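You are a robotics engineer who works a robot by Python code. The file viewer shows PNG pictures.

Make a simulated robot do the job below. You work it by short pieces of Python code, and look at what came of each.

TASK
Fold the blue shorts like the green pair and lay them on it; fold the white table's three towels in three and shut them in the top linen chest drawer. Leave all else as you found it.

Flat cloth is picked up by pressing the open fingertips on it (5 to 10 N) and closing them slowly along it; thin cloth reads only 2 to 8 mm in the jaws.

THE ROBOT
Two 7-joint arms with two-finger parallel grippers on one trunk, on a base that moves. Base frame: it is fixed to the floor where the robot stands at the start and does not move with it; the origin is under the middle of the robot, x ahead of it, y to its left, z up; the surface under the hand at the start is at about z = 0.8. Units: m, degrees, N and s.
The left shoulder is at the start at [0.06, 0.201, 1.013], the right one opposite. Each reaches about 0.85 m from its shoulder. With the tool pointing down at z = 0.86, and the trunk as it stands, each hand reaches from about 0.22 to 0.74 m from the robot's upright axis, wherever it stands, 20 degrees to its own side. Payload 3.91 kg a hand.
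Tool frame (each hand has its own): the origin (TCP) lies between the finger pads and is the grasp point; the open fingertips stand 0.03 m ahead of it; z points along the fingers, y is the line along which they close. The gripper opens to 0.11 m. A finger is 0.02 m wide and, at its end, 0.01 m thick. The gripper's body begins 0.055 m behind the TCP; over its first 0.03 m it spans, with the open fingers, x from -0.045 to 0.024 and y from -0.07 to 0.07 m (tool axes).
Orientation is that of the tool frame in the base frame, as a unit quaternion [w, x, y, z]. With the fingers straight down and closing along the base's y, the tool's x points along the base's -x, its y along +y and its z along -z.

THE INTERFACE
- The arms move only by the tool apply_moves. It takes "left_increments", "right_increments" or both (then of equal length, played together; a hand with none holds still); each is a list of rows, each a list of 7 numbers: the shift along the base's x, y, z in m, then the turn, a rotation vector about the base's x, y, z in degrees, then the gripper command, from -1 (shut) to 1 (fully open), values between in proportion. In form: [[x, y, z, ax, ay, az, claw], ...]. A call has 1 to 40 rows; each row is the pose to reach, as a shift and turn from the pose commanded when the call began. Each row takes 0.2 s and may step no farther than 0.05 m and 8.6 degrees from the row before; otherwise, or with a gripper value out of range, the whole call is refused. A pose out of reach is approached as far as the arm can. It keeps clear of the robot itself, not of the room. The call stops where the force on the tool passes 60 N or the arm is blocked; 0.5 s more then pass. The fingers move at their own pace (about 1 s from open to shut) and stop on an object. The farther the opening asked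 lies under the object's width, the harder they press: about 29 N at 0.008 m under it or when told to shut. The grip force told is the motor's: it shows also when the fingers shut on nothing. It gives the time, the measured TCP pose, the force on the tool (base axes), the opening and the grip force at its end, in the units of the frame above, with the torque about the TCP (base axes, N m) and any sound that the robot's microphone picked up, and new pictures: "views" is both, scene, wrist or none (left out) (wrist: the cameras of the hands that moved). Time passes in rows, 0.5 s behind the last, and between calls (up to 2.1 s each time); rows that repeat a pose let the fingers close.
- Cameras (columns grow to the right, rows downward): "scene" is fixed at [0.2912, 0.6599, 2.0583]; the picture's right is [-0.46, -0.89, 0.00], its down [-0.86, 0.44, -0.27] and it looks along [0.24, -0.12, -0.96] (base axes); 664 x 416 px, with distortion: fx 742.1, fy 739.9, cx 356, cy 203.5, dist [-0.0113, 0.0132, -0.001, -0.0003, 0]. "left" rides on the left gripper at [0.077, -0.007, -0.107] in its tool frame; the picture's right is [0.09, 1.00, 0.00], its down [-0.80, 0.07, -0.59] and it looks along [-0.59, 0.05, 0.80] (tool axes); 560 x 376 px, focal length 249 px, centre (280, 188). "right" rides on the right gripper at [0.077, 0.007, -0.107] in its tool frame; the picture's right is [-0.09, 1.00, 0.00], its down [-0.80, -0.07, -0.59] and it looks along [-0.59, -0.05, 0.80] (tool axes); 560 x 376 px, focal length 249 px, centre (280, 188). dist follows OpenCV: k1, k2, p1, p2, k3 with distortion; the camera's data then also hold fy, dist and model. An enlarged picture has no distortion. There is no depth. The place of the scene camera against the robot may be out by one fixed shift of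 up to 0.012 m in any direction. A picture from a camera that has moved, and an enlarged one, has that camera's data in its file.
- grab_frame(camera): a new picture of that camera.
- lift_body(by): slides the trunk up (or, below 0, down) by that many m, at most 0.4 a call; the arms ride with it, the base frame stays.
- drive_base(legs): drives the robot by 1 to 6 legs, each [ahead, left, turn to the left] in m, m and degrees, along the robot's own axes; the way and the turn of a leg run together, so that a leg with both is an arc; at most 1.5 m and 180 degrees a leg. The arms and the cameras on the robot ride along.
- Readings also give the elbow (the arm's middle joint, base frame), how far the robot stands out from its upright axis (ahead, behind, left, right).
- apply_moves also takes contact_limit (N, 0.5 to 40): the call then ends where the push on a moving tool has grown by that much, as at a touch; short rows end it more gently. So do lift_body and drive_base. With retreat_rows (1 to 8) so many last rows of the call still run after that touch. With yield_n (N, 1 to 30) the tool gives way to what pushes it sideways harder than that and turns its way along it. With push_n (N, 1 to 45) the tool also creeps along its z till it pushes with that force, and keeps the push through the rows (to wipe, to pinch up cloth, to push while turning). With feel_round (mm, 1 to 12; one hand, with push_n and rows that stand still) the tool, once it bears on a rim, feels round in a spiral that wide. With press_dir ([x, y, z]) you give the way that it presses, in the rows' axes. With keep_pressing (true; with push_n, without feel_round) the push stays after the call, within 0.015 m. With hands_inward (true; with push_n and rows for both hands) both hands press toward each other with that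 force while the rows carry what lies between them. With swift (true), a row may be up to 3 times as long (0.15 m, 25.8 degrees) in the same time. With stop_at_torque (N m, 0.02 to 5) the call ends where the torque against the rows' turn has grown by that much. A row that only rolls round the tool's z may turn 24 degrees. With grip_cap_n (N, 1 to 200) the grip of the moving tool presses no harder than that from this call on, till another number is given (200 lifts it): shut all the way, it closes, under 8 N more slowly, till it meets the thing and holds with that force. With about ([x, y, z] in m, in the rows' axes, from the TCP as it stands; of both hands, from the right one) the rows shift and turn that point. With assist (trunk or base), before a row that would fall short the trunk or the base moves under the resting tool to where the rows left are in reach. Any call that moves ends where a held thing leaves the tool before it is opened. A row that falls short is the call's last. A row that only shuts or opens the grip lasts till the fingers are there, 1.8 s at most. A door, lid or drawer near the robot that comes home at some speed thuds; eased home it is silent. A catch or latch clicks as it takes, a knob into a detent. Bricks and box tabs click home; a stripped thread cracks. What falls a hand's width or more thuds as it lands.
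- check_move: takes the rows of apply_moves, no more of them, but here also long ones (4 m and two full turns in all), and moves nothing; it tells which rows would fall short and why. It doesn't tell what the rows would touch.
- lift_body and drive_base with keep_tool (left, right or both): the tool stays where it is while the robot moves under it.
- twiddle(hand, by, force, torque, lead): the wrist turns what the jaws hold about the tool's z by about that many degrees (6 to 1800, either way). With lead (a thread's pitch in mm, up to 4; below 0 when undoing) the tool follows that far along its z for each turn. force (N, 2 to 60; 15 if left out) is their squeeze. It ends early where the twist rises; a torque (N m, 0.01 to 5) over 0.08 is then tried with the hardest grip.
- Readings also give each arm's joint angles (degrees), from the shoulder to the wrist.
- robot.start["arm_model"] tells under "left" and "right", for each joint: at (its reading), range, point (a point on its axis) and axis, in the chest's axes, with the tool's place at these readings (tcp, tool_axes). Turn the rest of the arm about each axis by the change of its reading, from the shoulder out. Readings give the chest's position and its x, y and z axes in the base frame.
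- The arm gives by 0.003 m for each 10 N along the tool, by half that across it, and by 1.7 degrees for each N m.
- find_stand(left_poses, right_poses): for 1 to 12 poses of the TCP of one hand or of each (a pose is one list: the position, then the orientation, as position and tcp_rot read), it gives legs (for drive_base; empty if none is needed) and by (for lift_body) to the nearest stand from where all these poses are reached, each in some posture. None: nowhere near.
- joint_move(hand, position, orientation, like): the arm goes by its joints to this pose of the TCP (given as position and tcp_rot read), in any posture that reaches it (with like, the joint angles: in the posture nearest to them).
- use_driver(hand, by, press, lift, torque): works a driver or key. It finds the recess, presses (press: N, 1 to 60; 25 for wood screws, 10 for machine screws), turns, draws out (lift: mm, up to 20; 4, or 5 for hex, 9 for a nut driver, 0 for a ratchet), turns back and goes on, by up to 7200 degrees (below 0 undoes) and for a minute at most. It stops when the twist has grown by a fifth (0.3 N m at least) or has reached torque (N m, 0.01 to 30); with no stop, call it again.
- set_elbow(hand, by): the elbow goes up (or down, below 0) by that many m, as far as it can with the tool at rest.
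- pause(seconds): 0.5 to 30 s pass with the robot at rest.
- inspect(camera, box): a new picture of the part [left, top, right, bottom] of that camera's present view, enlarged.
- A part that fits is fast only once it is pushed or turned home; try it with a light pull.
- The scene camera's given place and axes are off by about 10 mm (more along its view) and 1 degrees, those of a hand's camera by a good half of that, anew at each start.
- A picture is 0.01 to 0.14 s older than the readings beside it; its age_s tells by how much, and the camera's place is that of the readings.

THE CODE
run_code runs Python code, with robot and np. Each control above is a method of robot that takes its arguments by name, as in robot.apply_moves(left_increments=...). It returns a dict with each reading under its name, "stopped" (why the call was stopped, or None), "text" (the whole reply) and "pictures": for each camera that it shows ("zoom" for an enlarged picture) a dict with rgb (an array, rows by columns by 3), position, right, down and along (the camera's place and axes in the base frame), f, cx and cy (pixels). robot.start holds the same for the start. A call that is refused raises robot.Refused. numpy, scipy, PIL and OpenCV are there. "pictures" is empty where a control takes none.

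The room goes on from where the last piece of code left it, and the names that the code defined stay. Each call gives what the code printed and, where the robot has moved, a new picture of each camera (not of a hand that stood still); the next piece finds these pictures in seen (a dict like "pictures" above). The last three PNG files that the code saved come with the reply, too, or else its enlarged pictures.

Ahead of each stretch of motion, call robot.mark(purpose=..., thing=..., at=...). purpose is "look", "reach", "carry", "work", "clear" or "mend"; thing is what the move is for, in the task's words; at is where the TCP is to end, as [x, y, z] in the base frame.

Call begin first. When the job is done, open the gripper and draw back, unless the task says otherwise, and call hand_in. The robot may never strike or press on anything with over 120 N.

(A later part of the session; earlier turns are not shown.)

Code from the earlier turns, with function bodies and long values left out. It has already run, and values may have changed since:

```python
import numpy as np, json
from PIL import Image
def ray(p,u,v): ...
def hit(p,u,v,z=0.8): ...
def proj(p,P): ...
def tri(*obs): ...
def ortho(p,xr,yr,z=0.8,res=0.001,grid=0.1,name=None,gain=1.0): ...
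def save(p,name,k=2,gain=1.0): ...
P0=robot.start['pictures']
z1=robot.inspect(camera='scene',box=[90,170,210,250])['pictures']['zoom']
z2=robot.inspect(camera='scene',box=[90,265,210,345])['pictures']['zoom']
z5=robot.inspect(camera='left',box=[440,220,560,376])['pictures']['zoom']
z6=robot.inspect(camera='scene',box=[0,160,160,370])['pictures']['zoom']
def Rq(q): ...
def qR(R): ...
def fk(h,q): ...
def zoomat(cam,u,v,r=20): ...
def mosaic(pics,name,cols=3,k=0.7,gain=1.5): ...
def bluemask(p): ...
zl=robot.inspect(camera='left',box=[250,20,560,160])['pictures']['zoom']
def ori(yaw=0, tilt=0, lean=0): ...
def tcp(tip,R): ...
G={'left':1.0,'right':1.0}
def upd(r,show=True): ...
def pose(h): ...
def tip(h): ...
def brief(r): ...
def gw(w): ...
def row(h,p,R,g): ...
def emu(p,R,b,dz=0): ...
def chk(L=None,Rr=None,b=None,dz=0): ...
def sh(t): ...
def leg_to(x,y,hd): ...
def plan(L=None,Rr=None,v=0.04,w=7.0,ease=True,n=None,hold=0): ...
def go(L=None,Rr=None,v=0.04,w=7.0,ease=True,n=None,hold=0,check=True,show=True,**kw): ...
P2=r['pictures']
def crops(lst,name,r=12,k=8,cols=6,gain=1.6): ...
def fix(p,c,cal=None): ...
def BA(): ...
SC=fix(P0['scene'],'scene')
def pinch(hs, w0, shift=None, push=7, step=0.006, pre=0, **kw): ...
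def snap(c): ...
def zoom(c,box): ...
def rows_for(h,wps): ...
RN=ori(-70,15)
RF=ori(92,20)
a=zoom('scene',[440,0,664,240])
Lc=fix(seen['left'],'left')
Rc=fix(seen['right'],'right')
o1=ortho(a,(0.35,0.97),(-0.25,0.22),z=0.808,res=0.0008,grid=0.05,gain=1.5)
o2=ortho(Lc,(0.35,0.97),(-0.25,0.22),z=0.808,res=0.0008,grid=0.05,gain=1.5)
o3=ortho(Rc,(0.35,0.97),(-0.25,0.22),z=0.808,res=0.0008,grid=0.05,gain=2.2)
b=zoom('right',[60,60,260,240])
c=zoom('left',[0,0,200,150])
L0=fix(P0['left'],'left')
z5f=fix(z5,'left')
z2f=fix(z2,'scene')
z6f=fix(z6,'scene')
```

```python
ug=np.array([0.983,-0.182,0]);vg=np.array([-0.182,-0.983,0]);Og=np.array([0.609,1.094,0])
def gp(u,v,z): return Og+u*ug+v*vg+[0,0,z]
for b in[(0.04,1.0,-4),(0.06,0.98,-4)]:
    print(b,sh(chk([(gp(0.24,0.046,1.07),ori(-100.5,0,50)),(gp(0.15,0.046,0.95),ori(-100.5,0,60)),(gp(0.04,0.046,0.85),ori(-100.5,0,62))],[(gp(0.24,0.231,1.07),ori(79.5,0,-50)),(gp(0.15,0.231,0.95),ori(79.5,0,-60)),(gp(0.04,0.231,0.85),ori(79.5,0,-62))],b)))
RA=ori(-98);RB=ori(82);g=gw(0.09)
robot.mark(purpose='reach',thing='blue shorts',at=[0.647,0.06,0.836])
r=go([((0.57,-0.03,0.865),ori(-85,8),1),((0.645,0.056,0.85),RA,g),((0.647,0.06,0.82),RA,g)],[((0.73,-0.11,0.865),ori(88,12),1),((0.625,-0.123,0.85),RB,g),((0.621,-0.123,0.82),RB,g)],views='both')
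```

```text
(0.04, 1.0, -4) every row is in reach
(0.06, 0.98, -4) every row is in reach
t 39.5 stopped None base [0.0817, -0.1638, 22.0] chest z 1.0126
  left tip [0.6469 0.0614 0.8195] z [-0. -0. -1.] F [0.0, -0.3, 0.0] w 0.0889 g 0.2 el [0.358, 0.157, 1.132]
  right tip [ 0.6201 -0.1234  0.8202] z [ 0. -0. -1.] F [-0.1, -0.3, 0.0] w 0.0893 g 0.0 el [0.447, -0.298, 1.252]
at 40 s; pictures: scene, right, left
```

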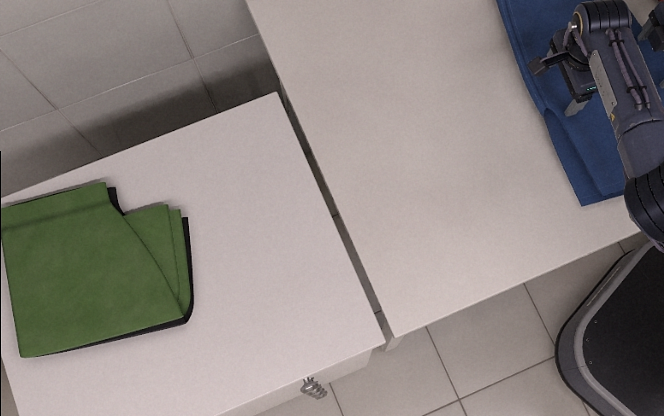

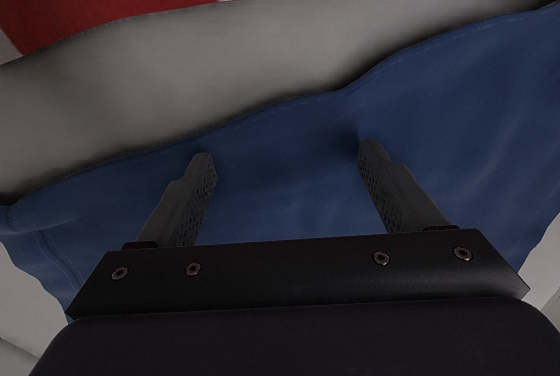

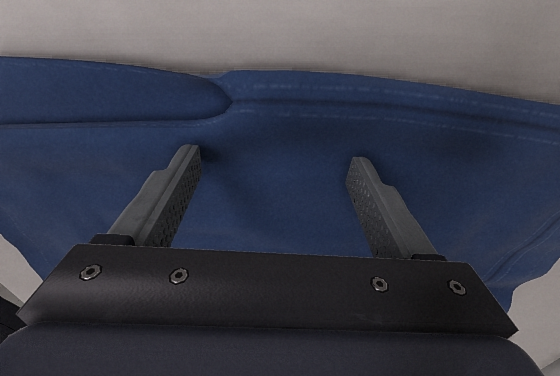

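```python
robot.mark(purpose='work',thing='blue shorts',at=[0.647,0.06,0.835])
r=pinch(['left','right'],0.09,push=8,pre=8,views='both')
```

```text
t 47.7 stopped None base [0.0817, -0.1638, 22.0] chest z 1.0127
  left tip [0.6478 0.0607 0.8044] z [ 0. -0. -1.] F [1.3, -0.3, 7.0] w 0.0082 g 18.6 el [0.361, 0.157, 1.125]
  right tip [ 0.6207 -0.1216  0.8051] z [ 0.01  0.   -1.  ] F [-0.1, -0.5, 9.5] w 0.0105 g 25.0 el [0.453, -0.293, 1.245]
at 48 s; pictures: scene, right, left
```

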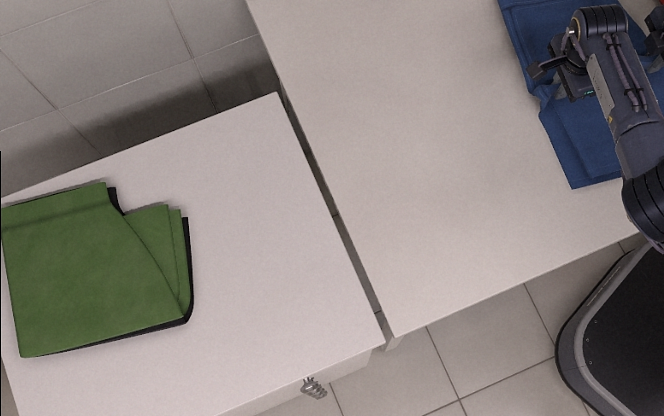

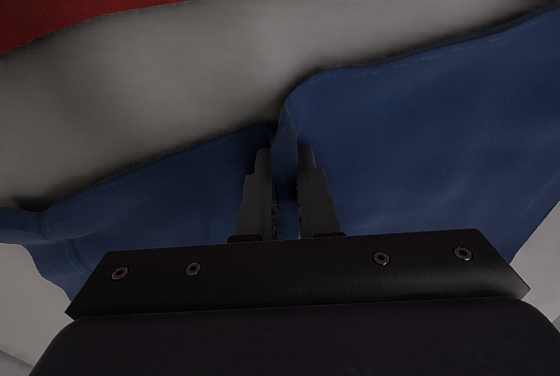

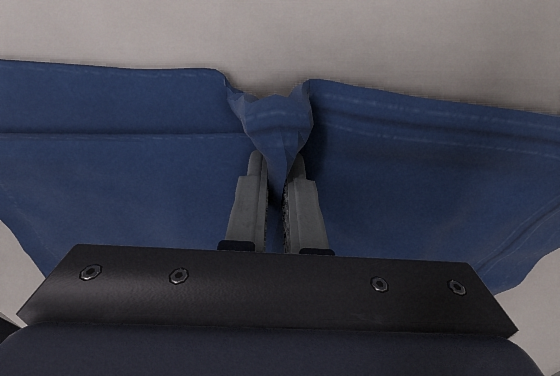

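```python
robot.mark(purpose='carry',thing='blue shorts',at=[0.647,0.06,0.95])
r=go([((0.647,0.061,0.92),RA)],[((0.621,-0.122,0.92),RB)],v=0.025,views='both')
a=zoom('scene',[440,0,664,240]);save(a,'a.png',2,1.5)
```

```text
t 49.8 stopped None base [0.0817, -0.1638, 22.0] chest z 1.0126
  left tip [0.6462 0.0612 0.9158] z [-0. -0. -1.] F [-0.1, -0.2, -1.5] w 0.0082 g 18.0 el [0.344, 0.145, 1.17]
  right tip [ 0.6214 -0.123   0.9169] z [-0.01 -0.   -1.  ] F [0.0, 0.0, -0.7] w 0.0101 g 24.3 el [0.413, -0.318, 1.283]
at 50 s; pictures: scene, right, left, a.png
```

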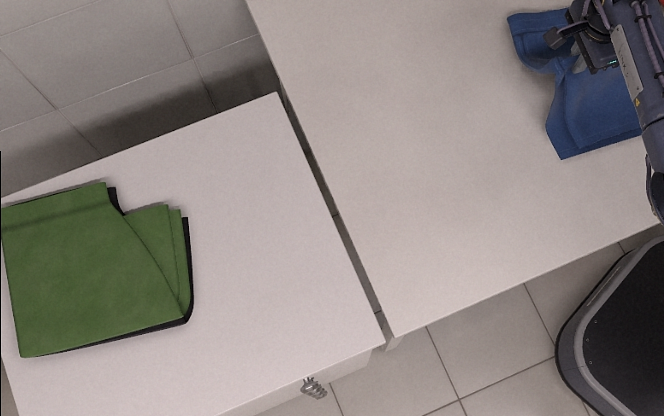

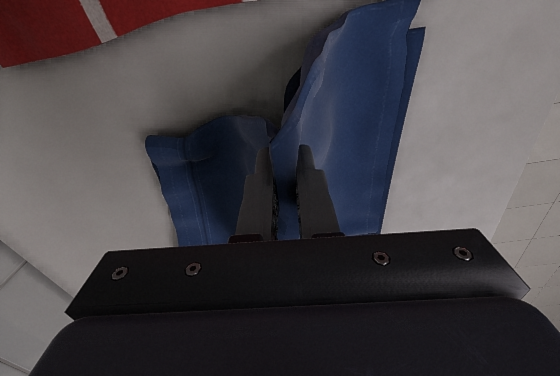

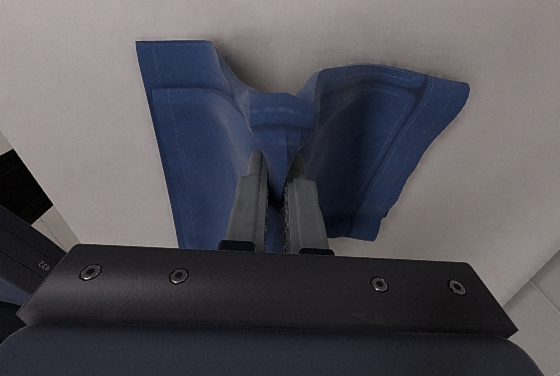

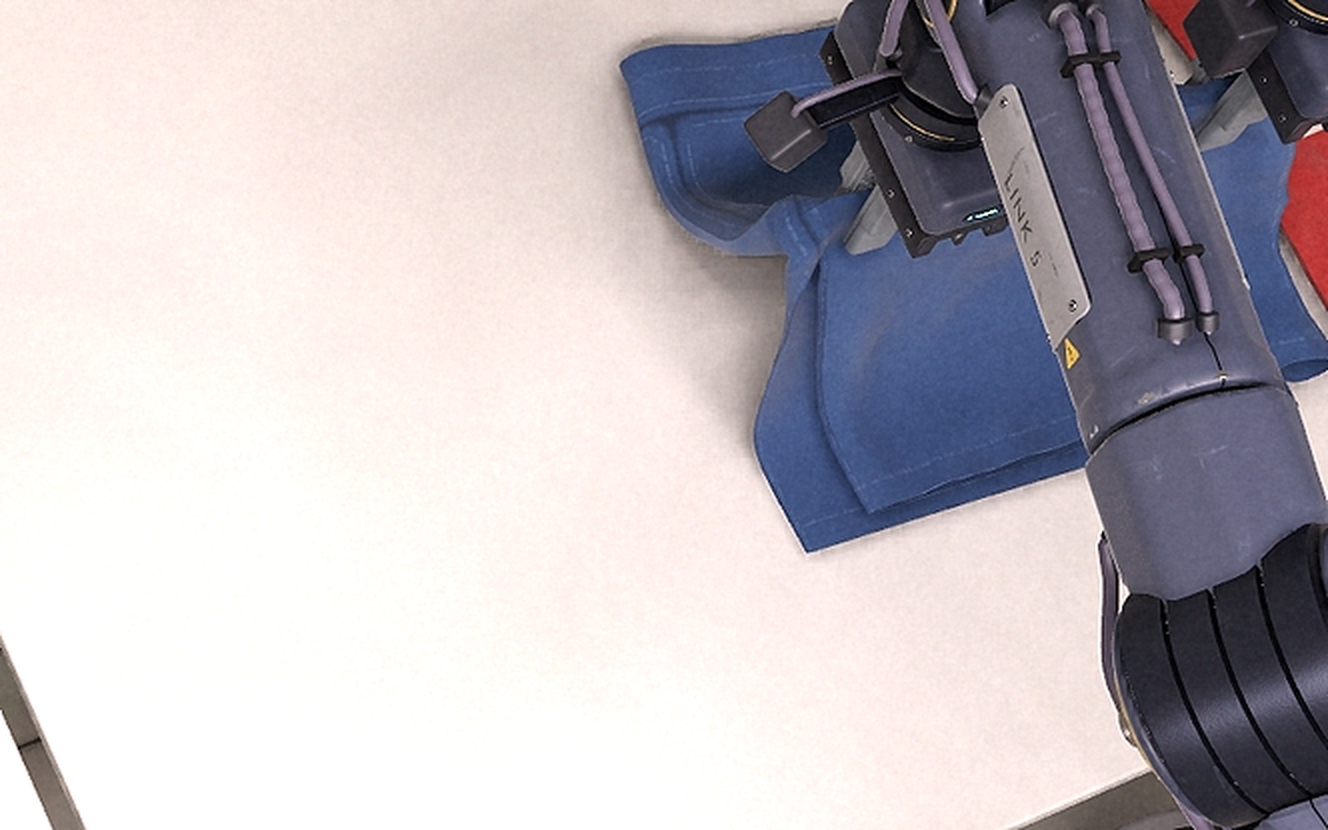

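```python
robot.mark(purpose='carry',thing='blue shorts',at=[0.64,0.06,1.11])
r=go([((0.647,0.061,1.01),ori(-98,0,6)),((0.647,0.061,1.085),ori(-98,0,25))],[((0.621,-0.122,1.01),ori(82,0,-6)),((0.621,-0.122,1.085),ori(82,0,-25))],v=0.035,views='both')
P4=r['pictures']
```

```text
t 52.0 stopped None base [0.0817, -0.1638, 22.0] chest z 1.0131
  left tip [0.6473 0.0615 1.0849] z [ 0.42 -0.06 -0.91] F [-0.1, -0.1, -2.2] w 0.0082 g 18.0 el [0.255, 0.177, 1.259]
  right tip [ 0.6204 -0.1215  1.0849] z [ 0.42 -0.06 -0.91] F [-0.6, 1.2, -0.7] w 0.0086 g 20.0 el [0.327, -0.352, 1.329]
at 53 s; pictures: scene, right, left
```

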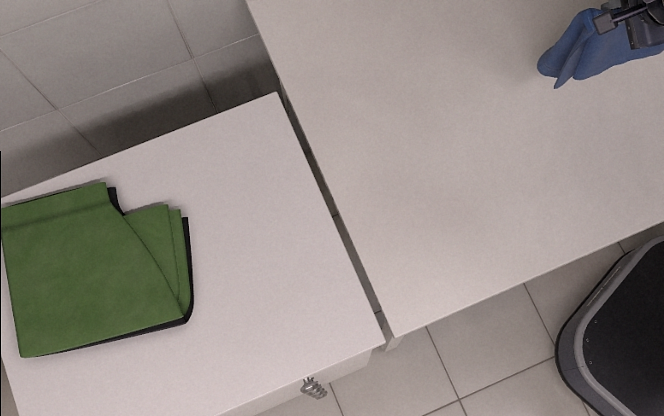

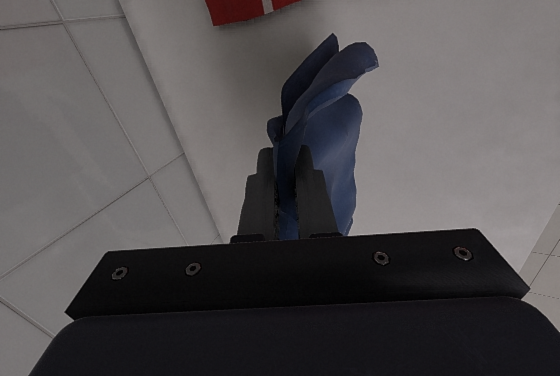

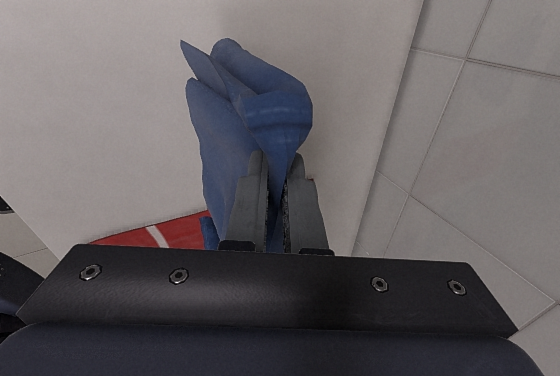

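```python
robot.mark(purpose='carry',thing='blue shorts',at=[0.66,0.945,1.11])
r=upd(robot.drive_base(legs=[leg_to(0.05,0.99,-4)]))
```

```text
t 59.1 stopped None base [0.0735, 0.9893, -6.5] chest z 1.0131
  left tip [0.6791 0.9154 1.0847] z [ 0.34 -0.25 -0.91] F [0.0, -0.3, -2.2] w 0.0078 g 18.0 el [0.388, 1.203, 1.259]
  right tip [0.5688 0.7666 1.0846] z [ 0.34 -0.25 -0.91] F [0.0, 1.4, -0.8] w 0.0086 g 18.9 el [0.201, 0.703, 1.329]
at 59 s; pictures: scene, right, left
```

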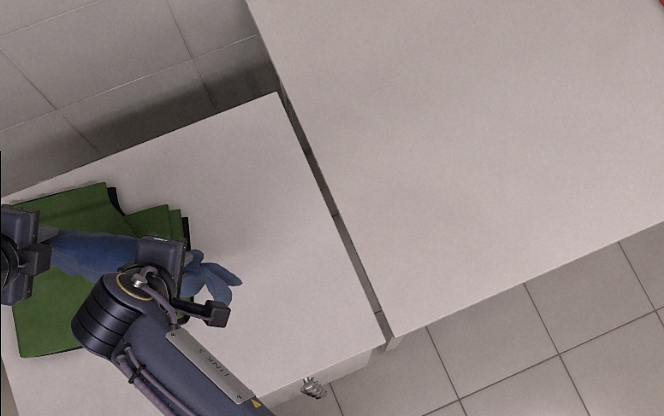

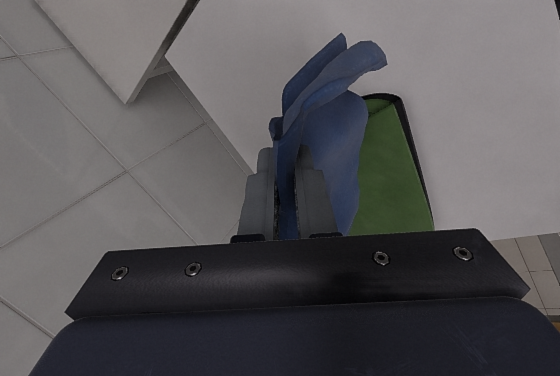

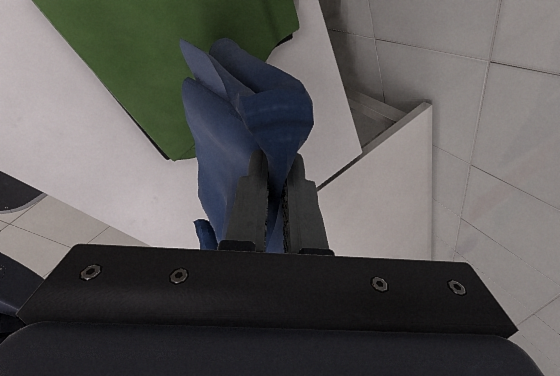

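```python
Lc=fix(seen['left'],'left');Rc=fix(seen['right'],'right');Sc=fix(seen['scene'],'scene');P5=dict(seen)
o1=ortho(Sc,(0.35,0.95),(0.65,1.2),z=0.825,res=0.001,grid=0.05,gain=1.4)
o2=ortho(Lc,(0.35,0.95),(0.65,1.2),z=0.825,res=0.001,grid=0.05,gain=1.4)
o3=ortho(Rc,(0.35,0.95),(0.65,1.2),z=0.825,res=0.001,grid=0.05,gain=1.8)
Image.fromarray(np.hstack([o1,o2,o3])).save('o.png')
a=zoom('scene',[0,190,270,350]);save(a,'a.png',2,1.5)
L4=fix(P4['left'],'left');S4=fix(P4['scene'],'scene')
print('inner hem',tri((S4,556,88),(L4,181,40)))
print('waist centre',tri((S4,538,68),(L4,225,38)))
print('outer hem',tri((Sc,242,284),(Rc,344,33)))
print('outer hem2',tri((Sc,226,303),(Rc,386,65)))
```

```text
inner hem (array([0.62874864, 0.10478575, 0.90161653]), [array([-0.5, -0.3]), array([-0.7,  0.6])])
waist centre (array([0.68362763, 0.09773698, 0.8684838 ]), [array([0.4, 0.5]), array([ 0.9, -0.3])])
outer hem (array([0.55458551, 0.7208982 , 0.87534766]), [array([-0.1, -0.2]), array([ 0.3, -0.3])])
outer hem2 (array([0.4517578 , 0.72376558, 1.31279273]), [array([-5.9, -2.4]), array([nan, nan])])
at 60 s; pictures: o.png, a.png
```

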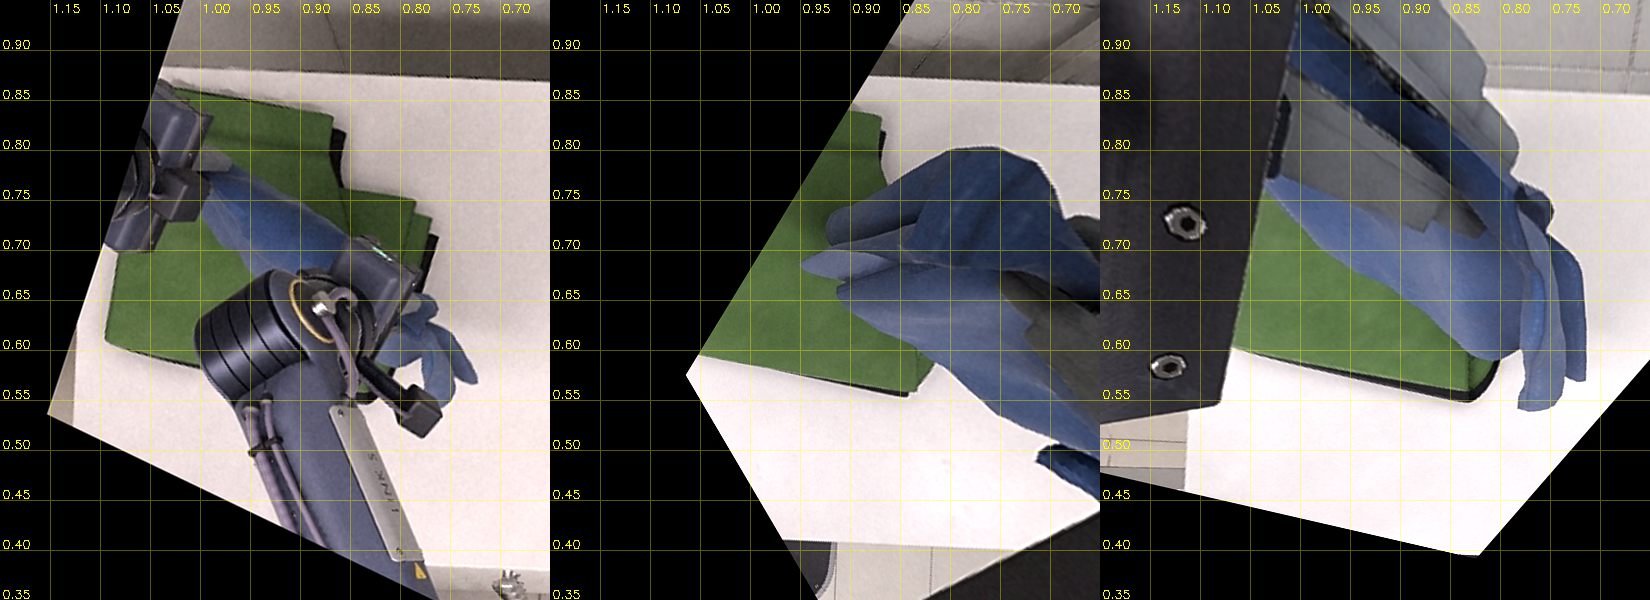

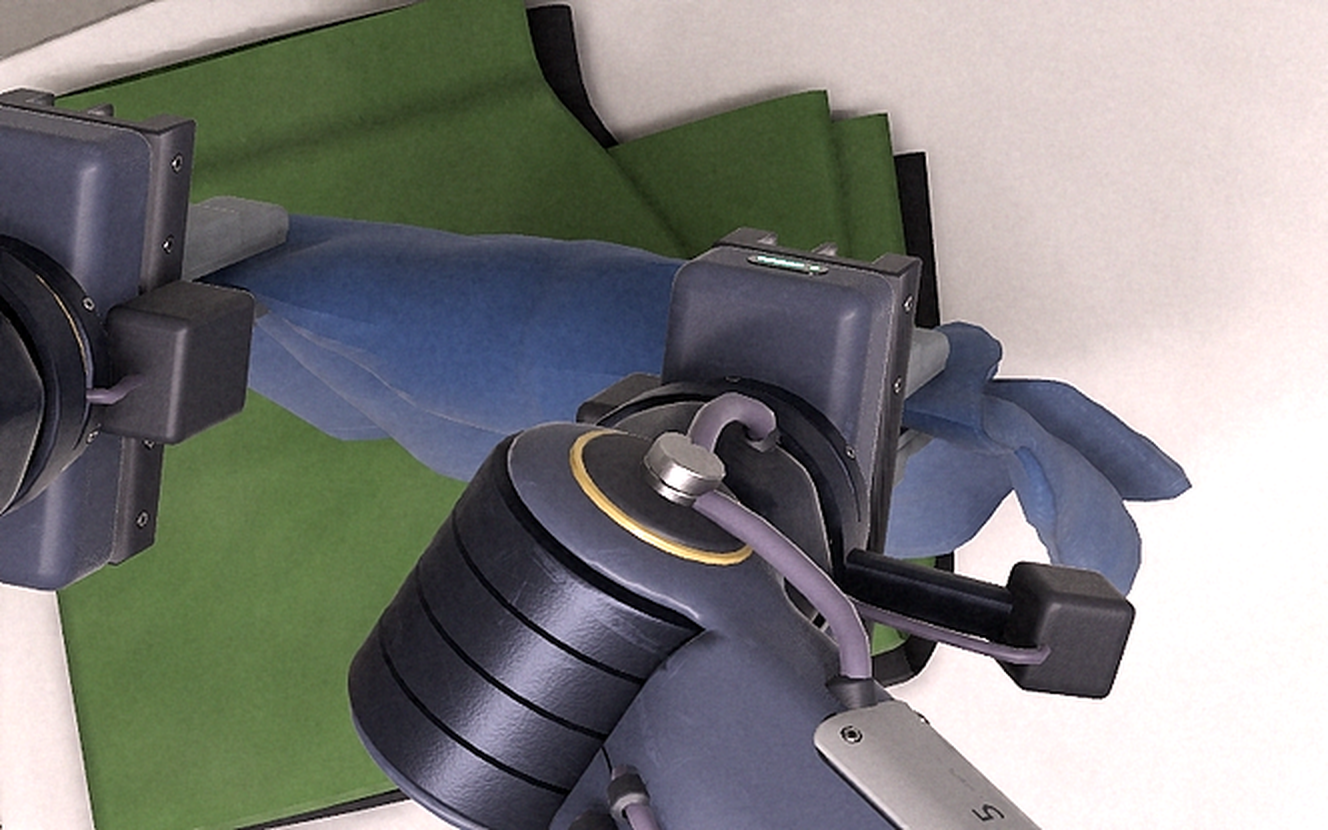

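```python
vA,vB=0.042,0.2275
def both(u,z,ln): return (gp(u,vA,z),ori(-100.5,0,ln)),(gp(u,vB,z),ori(79.5,0,-ln))
robot.mark(purpose='carry',thing='blue shorts',at=list(map(float,gp(0.23,vA,1.11))))
l,r_=both(0.255,1.075,45)
mid_l=(((tip('left')+l[0])/2+[0,0,0.005]),ori(-113.5,0,35));mid_r=None
c=(tip('left')+tip('right'))/2;c2=(l[0]+r_[0])/2;cm=(c+c2)/2+[0,0,0.005];a_=np.radians(-23.5);vm=np.array([np.sin(a_),-np.cos(a_),0])*0.0925
r=go([(cm-vm,ori(-113.5,0,35)),l],[(cm+vm,ori(66.5,0,-35)),r_],v=0.03,hold=2,views='both')
```

```text
t 63.1 stopped None base [0.0735, 0.9893, -6.5] chest z 1.0131
  left tip [0.8524 1.0063 1.0759] z [ 0.7  -0.13 -0.7 ] F [-0.2, -0.3, -2.7] w 0.0078 g 18.0 el [0.418, 1.199, 1.227]
  right tip [0.8185 0.8238 1.0752] z [ 0.69 -0.13 -0.71] F [0.2, 2.5, -1.1] w 0.0086 g 19.3 el [0.355, 0.757, 1.247]
at 64 s; pictures: scene, right, left
```

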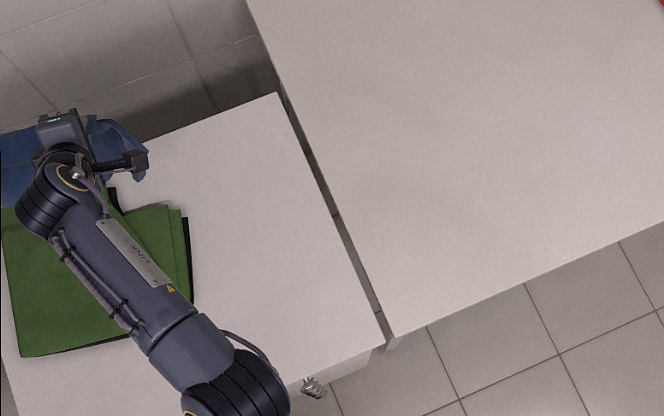

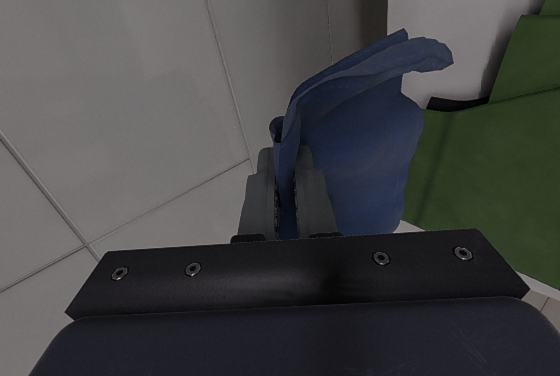

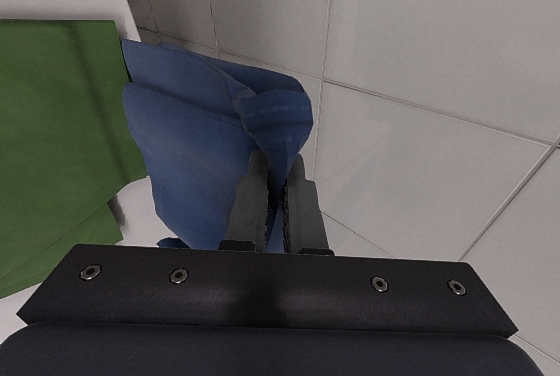

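```python
Lc=fix(seen['left'],'left');Rc=fix(seen['right'],'right');Sc=fix(seen['scene'],'scene')
def guv(P): d=np.array(P)-Og;return np.round([d@ug,d@vg,P[2]],3)
print('green far left',guv(hit(Lc,114,20,0.826)),'green waist right',guv(hit(Lc,147,176,0.826)),guv(hit(Rc,428,110,0.826)))
print('inner hem low leg',guv(hit(Lc,121,39,0.893)),'top leg',guv(hit(Lc,123,88,0.893)),'waist centre',guv(hit(Lc,165,43,0.86)))
print('outer hem',guv(hit(Rc,405,29,0.866)),guv(hit(Rc,452,60,0.866)),guv(hit(Rc,424,120,0.87)))
a=zoom('left',[90,0,330,180]);save(a,'a.png',2,1.6)
b=zoom('right',[240,0,480,180]);save(b,'b.png',2,2)
```

```text
green far left [ 0.262 -0.009  0.826] green waist right [0.252 0.181 0.826] [0.252 0.182 0.826]
inner hem low leg [ 0.244 -0.001  0.893] top leg [0.234 0.039 0.893] waist centre [0.297 0.008 0.86 ]
outer hem [0.281 0.274 0.866] [0.231 0.247 0.866] [0.241 0.186 0.87 ]
at 64 s; pictures: a.png, b.png
```

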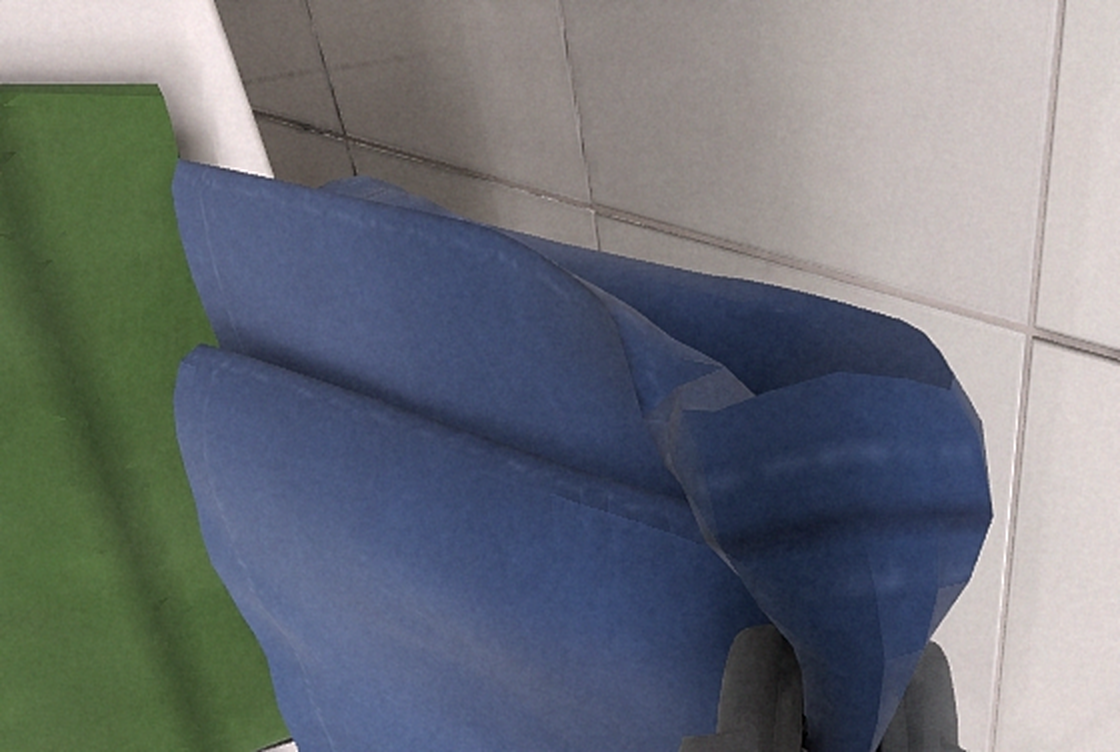

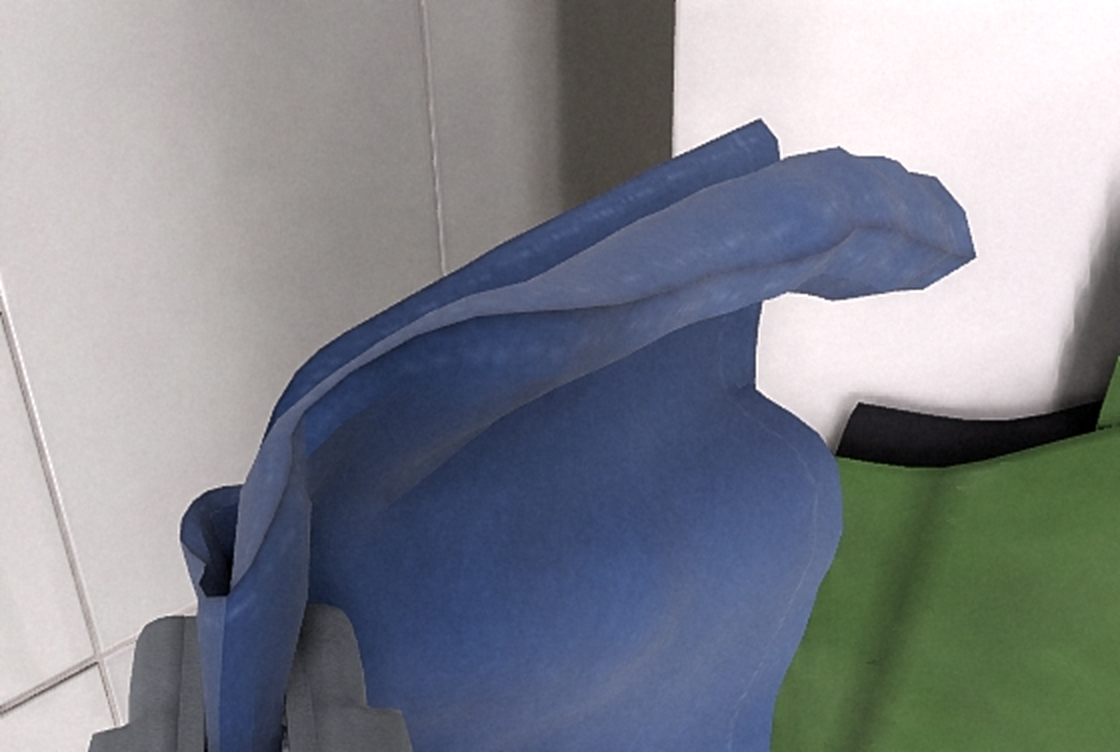

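```python
pts=[(0.252,1.04,47),(0.238,1.012,49),(0.197,0.975,52),(0.145,0.93,56),(0.095,0.89,60),(0.06,0.867,62),(0.034,0.857,62)]
W=[both(*p) for p in pts]
robot.mark(purpose='carry',thing='blue shorts',at=list(map(float,tcp(*W[-1][0]))))
r=go([w[0] for w in W],[w[1] for w in W],v=0.02,views='both')
a=zoom('scene',[0,160,270,380]);save(a,'a.png',2,1.5)
```

```text
t 68.5 stopped None base [0.0735, 0.9893, -6.5] chest z 1.0129
  left tip [0.6344 1.0469 0.8574] z [ 0.87 -0.17 -0.47] F [0.4, -0.4, -2.4] w 0.0078 g 17.9 el [0.405, 1.253, 1.231]
  right tip [0.6006 0.8645 0.857 ] z [ 0.87 -0.16 -0.47] F [0.9, 3.8, -0.5] w 0.0082 g 18.8 el [0.331, 0.832, 1.266]
at 69 s; pictures: scene, right, left, a.png
```

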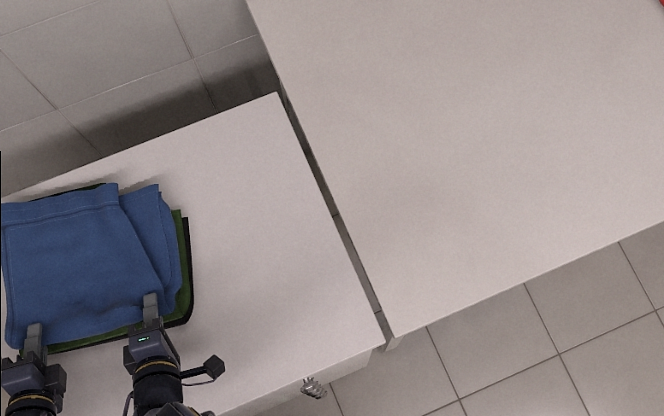

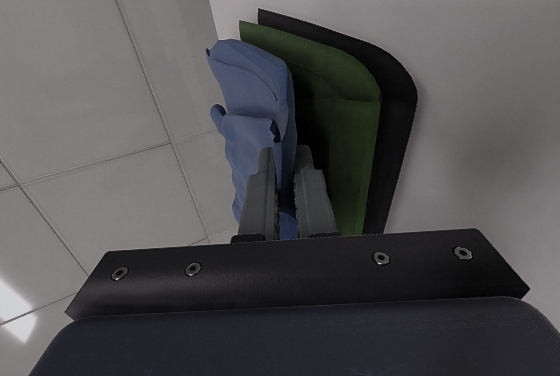

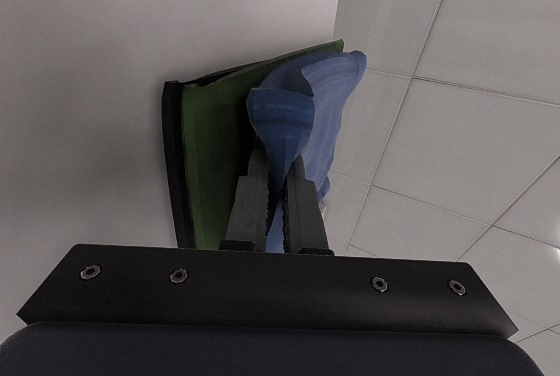

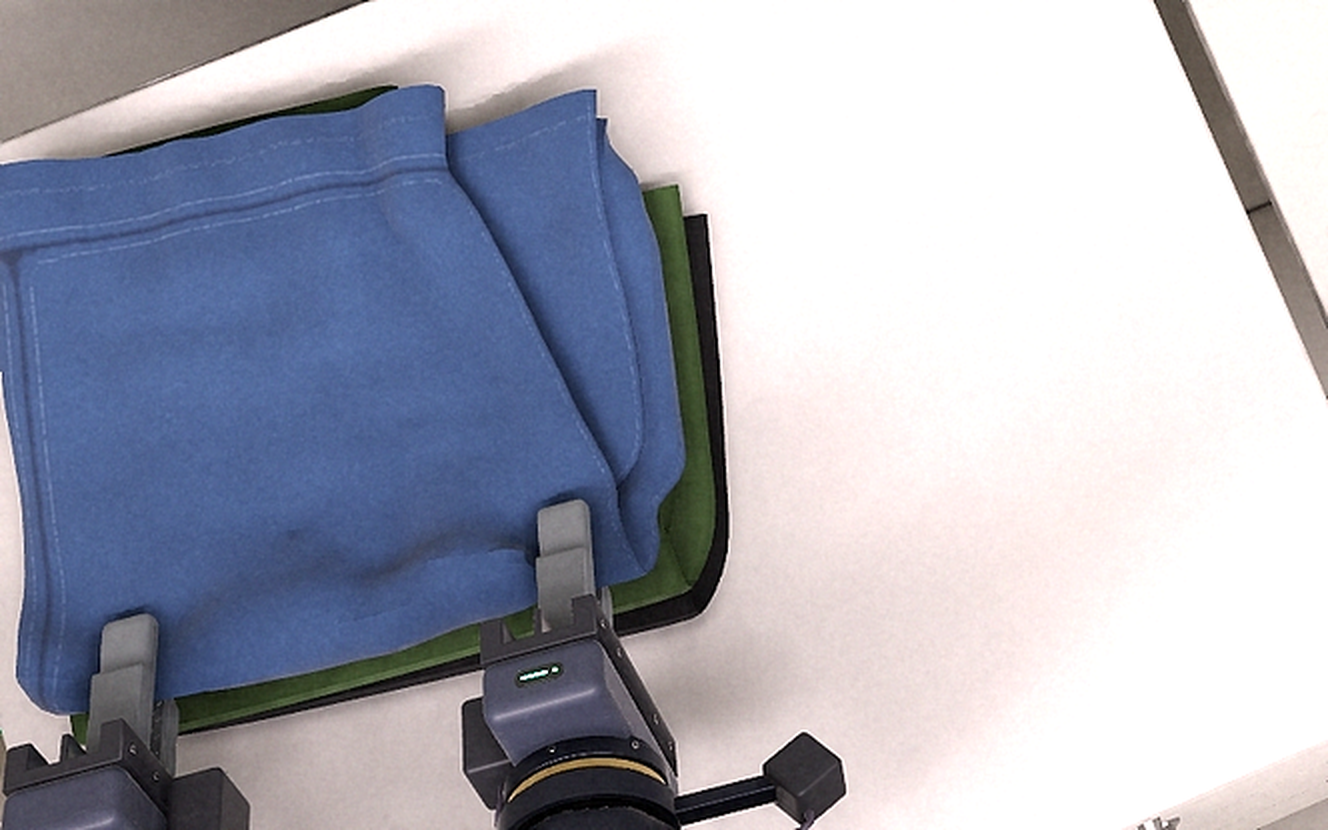

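```python
robot.mark(purpose='clear',thing='blue shorts',at=list(map(float,gp(-0.09,vA,0.92))))
vA,vB=0.045,0.2305
def seq(lst):
    L=[];R_=[]
    for u,z,ln,w in lst:
        l,r_=both(u,z,ln);L.append((*l,gw(w)));R_.append((*r_,gw(w)))
    return dict(left_increments=rows_for('left',L),right_increments=rows_for('right',R_))
kw=seq([(0.030,0.855,62,0),(0.029,0.855,62,0.026),(0.029,0.855,62,0.026),(0.029,0.855,62,0.026),(0.02,0.856,62,0.026),(0.005,0.857,62,0.026),(-0.012,0.859,62,0.026),(-0.03,0.863,61,0.026),(-0.048,0.872,58,0.03),(-0.062,0.89,54,0.04),(-0.07,0.91,50,0.05),(-0.073,0.92,48,0.06)])
t=robot.check_move(**kw)['text'];print(t)
if 'every row' in t:
    r=upd(robot.apply_moves(**kw,views='both'));G['left']=G['right']=gw(0.06)
    a=zoom('scene',[0,160,270,380]);save(a,'a.png',2,1.5)
```

```text
every row is in reach
t 73.5 stopped None base [0.0735, 0.9893, -6.5] chest z 1.0128
  left tip [0.5287 1.0628 0.9197] z [ 0.73 -0.13 -0.67] F [-0.1, -0.2, -1.6] w 0.0597 g 0.0 el [0.27, 1.273, 1.318]
  right tip [0.4949 0.8806 0.9202] z [ 0.73 -0.14 -0.67] F [0.4, 2.6, -0.2] w 0.0605 g 0.1 el [0.212, 0.775, 1.336]
at 74 s; pictures: scene, right, left, a.png
```

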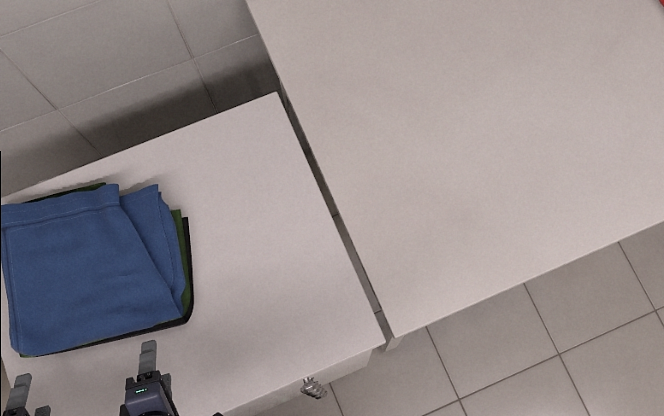

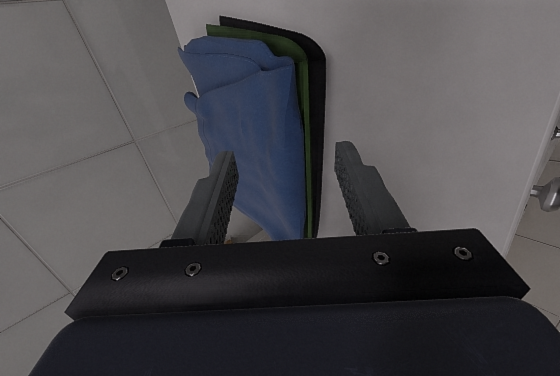

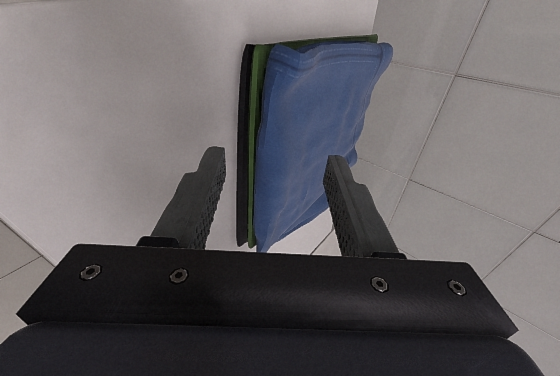

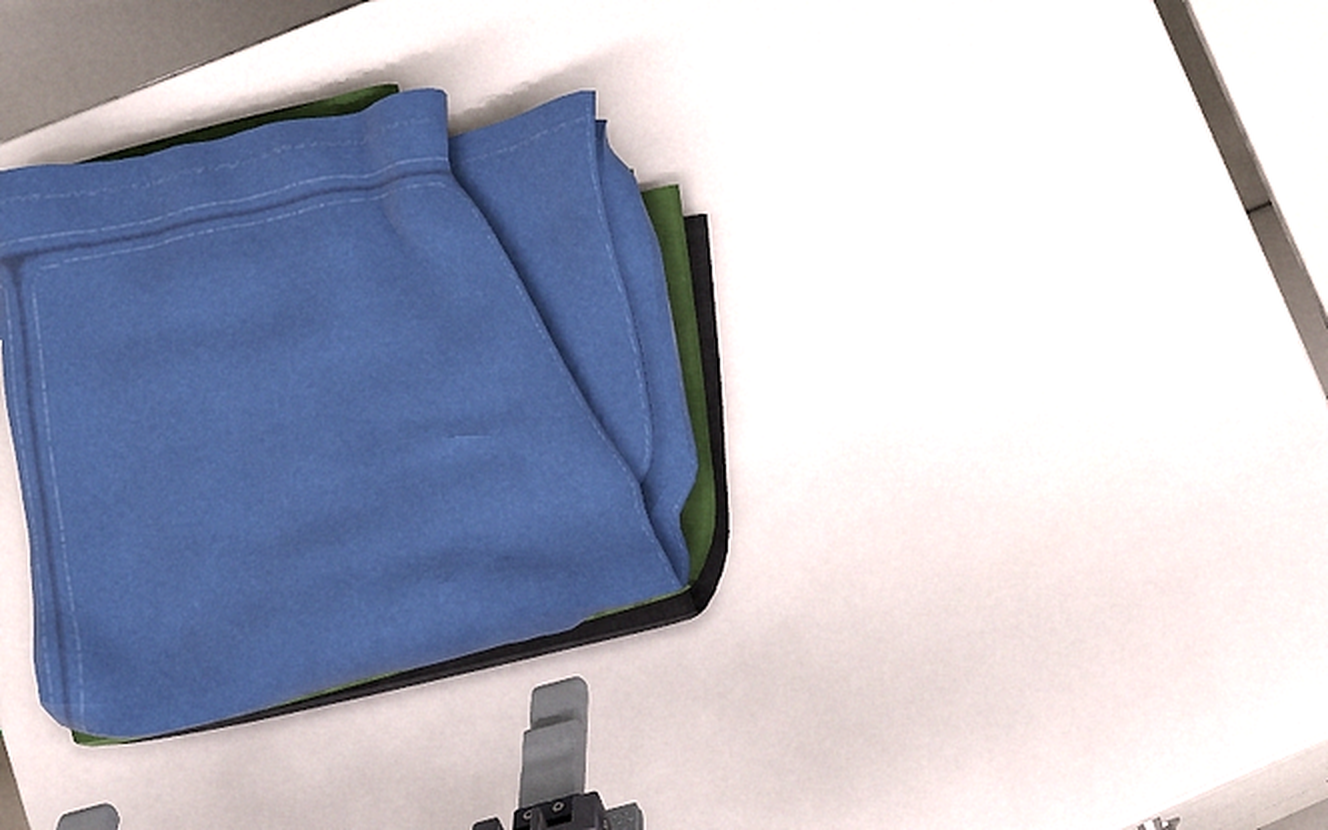

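```python
P6=dict(seen)
k1=zoom('scene',[290,365,340,410]);k2=zoom('right',[490,120,560,250]);k3=fix(zl,'left')
mosaic([k1,k2,k3],'k.png',cols=3,k=1,gain=1.4)
b=zoom('right',[160,10,340,130]);save(b,'b.png',2,2)
print(k1['rgb'].shape,k2['rgb'].shape,k3['rgb'].shape)
```

```text
(415, 664, 3) (376, 560, 3) (376, 560, 3)
at 74 s; pictures: k.png, b.png
```

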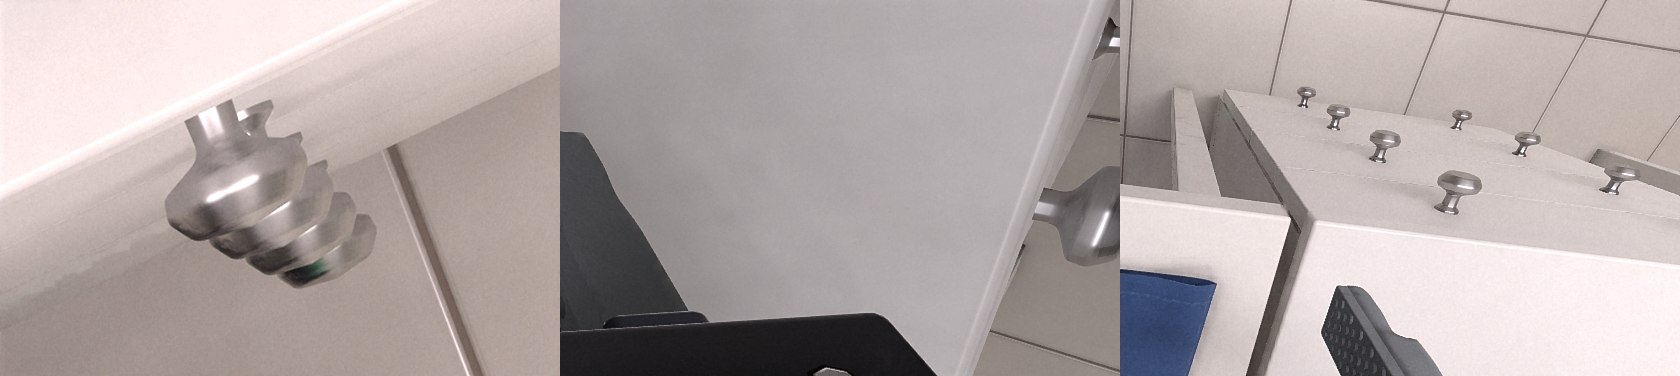

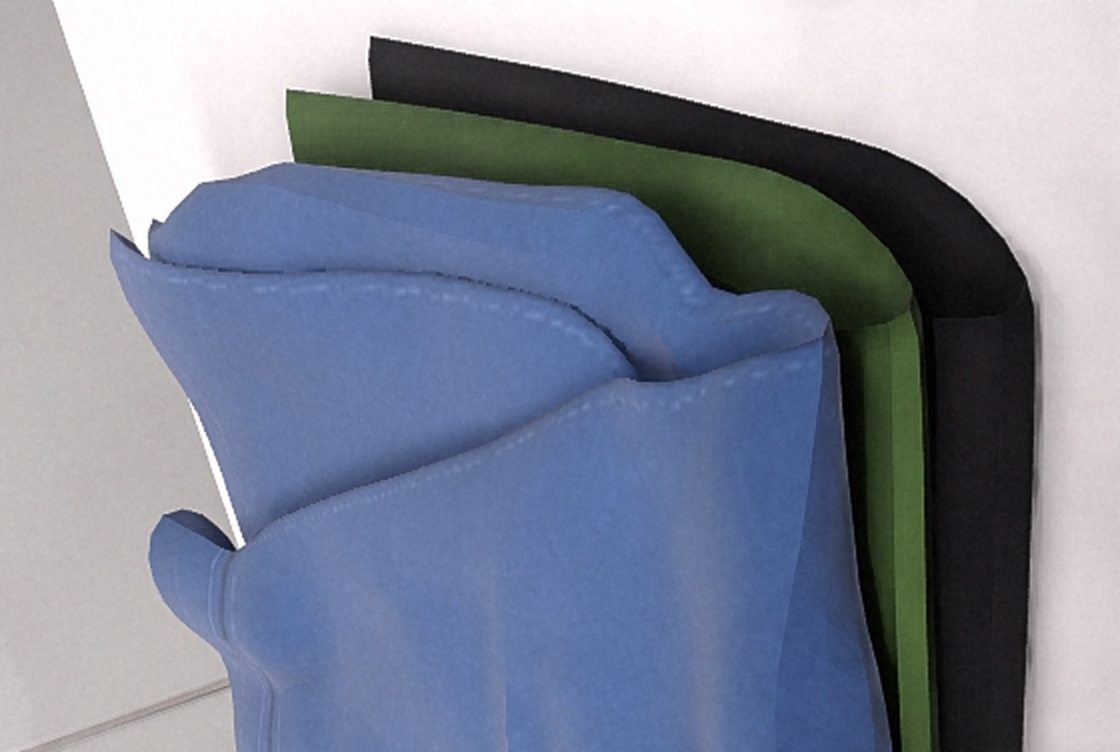

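```python
K1,e=tri((k1,281,206),(k3,340,183));print('top right knob',K1,e)
# plane of knob heads
nrm=np.array([np.cos(np.radians(-2.4)),np.sin(np.radians(-2.4)),0])
def hitp(p,u,v,P,n):
    d=ray(p,u,v);o=np.array(p['position']);return o+d*((P-o)@n)/(d@n)
for uv in[(265,139),(218,111),(187,92),(502,174),(407,138),(341,115)]: print(hitp(k3,*uv,K1,nrm).round(3))
print('right cam knob',hitp(k2,535,215,K1,nrm).round(3),'diam',np.linalg.norm(hitp(k3,318,184,K1,nrm)-hitp(k3,362,186,K1,nrm)))
print('rose',hit(k3,327,208,K1[2]).round(3))
print('chest top edge',[hit(SC,u,v,0.80).round(3) for u,v in[(385,342),(222,415)]],[hit(L0,u,v,0.8).round(3) for u,v in[(358,123),(559,146)]])
Rr_=hit(k3,327,208,K1[2])
for uv in[(165,168),(131,129),(104,90),(400,203),(373,127)]: print('front',hitp(k3,*uv,Rr_,nrm).round(3))
```

```text
top right knob [0.37105535 0.6959568  0.700336  ] [array([-0.6, -4.2]), array([ 0.7, -0.9])]
[0.371 0.691 0.546]
[0.371 0.689 0.375]
[0.371 0.689 0.191]
[0.383 0.97  0.558]
[0.383 0.98  0.373]
[0.383 0.972 0.199]
right cam knob [ -0.424 -18.281  35.42 ] diam 0.047461799430459646
rose [0.394 0.694 0.7  ]
chest top edge [array([0.377, 0.548, 0.8  ]), array([0.386, 0.84 , 0.8  ])] [array([0.379, 0.547, 0.8  ]), array([0.388, 0.809, 0.8  ])]
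front [0.388 0.562 0.637]
front [0.388 0.553 0.467]
front [0.388 0.551 0.127]
front [0.398 0.795 0.652]
front [0.411 1.108 0.097]
at 74 s; pictures: none, as the robot has not moved
```

```python
yawC=-2.0;ax=np.array([np.cos(np.radians(yawC)),np.sin(np.radians(yawC)),0])
KN=np.array([0.371,0.694,0.71])
print('knob diam scene',178*np.linalg.norm(KN-k1['position'])/k1['f'])
for b in[(0.0,0.22,20),(-0.04,0.24,15),(-0.05,0.24,30),(0,0.22,35),(-0.08,0.26,0)]:
    RK=ori(yawC,50);zt=RK.apply([0,0,1]);t0=KN+0.016*zt
    W=[(np.array([0.27,0.55,0.88]),ori(-30,40)),(t0-0.08*zt,RK),(t0,RK)]+[(t0-d*ax,RK) for d in(0.1,0.2,0.3,0.4)]
    print(b,sh(chk(W,None,b)))
```

```text
knob diam scene 0.03533870568512186
(0.0, 0.22, 20) every row is in reach
(-0.04, 0.24, 15) every row is in reach
(-0.05, 0.24, 30) every row is in reach
(0, 0.22, 35) every row is in reach
(-0.08, 0.26, 0) left hand would fall short: row 5, 6, 7 (row 5: joint 1, 5 at its end (1 is at the shoulder); short by 0.021 m and 0.0 degrees; another posture of the arm reaches the las
at 74 s; pictures: scene
```

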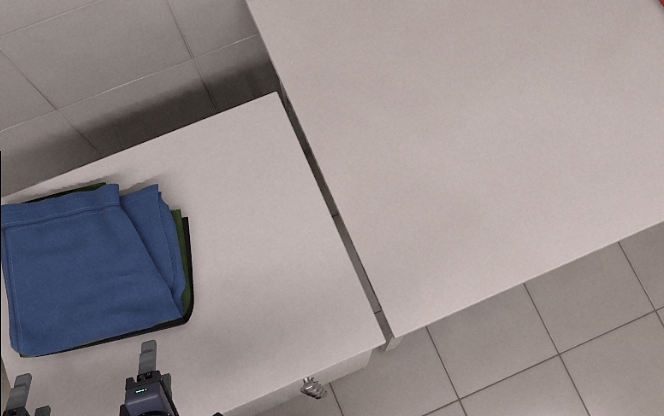

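```python
robot.mark(purpose='reach',thing='top linen chest drawer',at=[0.36,0.694,0.72])
r=upd(robot.drive_base(legs=[leg_to(-0.02,0.22,22)]))
P7={c:snap(c) for c in('left','right','scene')}
RK=ori(yawC,50);zt=RK.apply([0,0,1]);t0=KN+0.016*zt
print(tip('left'),t0-0.07*zt)
r=go([((0.33,0.60,0.88),ori(-40,30,22),gw(0.07)),((0.30,0.68,0.80),ori(-8,47,3),gw(0.07)),(t0-0.07*zt,RK,gw(0.07))],None,views='both')
```

```text
t 77.8 stopped None base [-0.024, 0.2303, 22.2] chest z 1.0127
  left tip [0.3409 0.5136 0.9195] z [ 0.71  0.23 -0.67] F [-0.4, 0.0, -1.4] w 0.0597 g 0.1 el [0.014, 0.575, 1.318]
  right tip [0.3983 0.3374 0.92  ] z [ 0.71  0.23 -0.67] F [-0.9, 2.3, 0.0] w 0.0605 g 0.1 el [0.2, 0.11, 1.336]
[0.34091902 0.51362808 0.91945617] [0.3296588  0.69544367 0.74471053]
t 81.5 stopped None base [-0.024, 0.2302, 22.2] chest z 1.0124
  left tip [0.3292 0.6954 0.7445] z [ 0.76 -0.02 -0.65] F [-0.3, -0.5, -1.5] w 0.0706 g 0.2 el [-0.041, 0.754, 1.139]
  right tip [0.3977 0.3374 0.9202] z [ 0.71  0.23 -0.67] F [-1.0, 2.5, -0.1] w 0.0605 g 0.1 el [0.2, 0.109, 1.335]
at 82 s; pictures: scene, right, left
```

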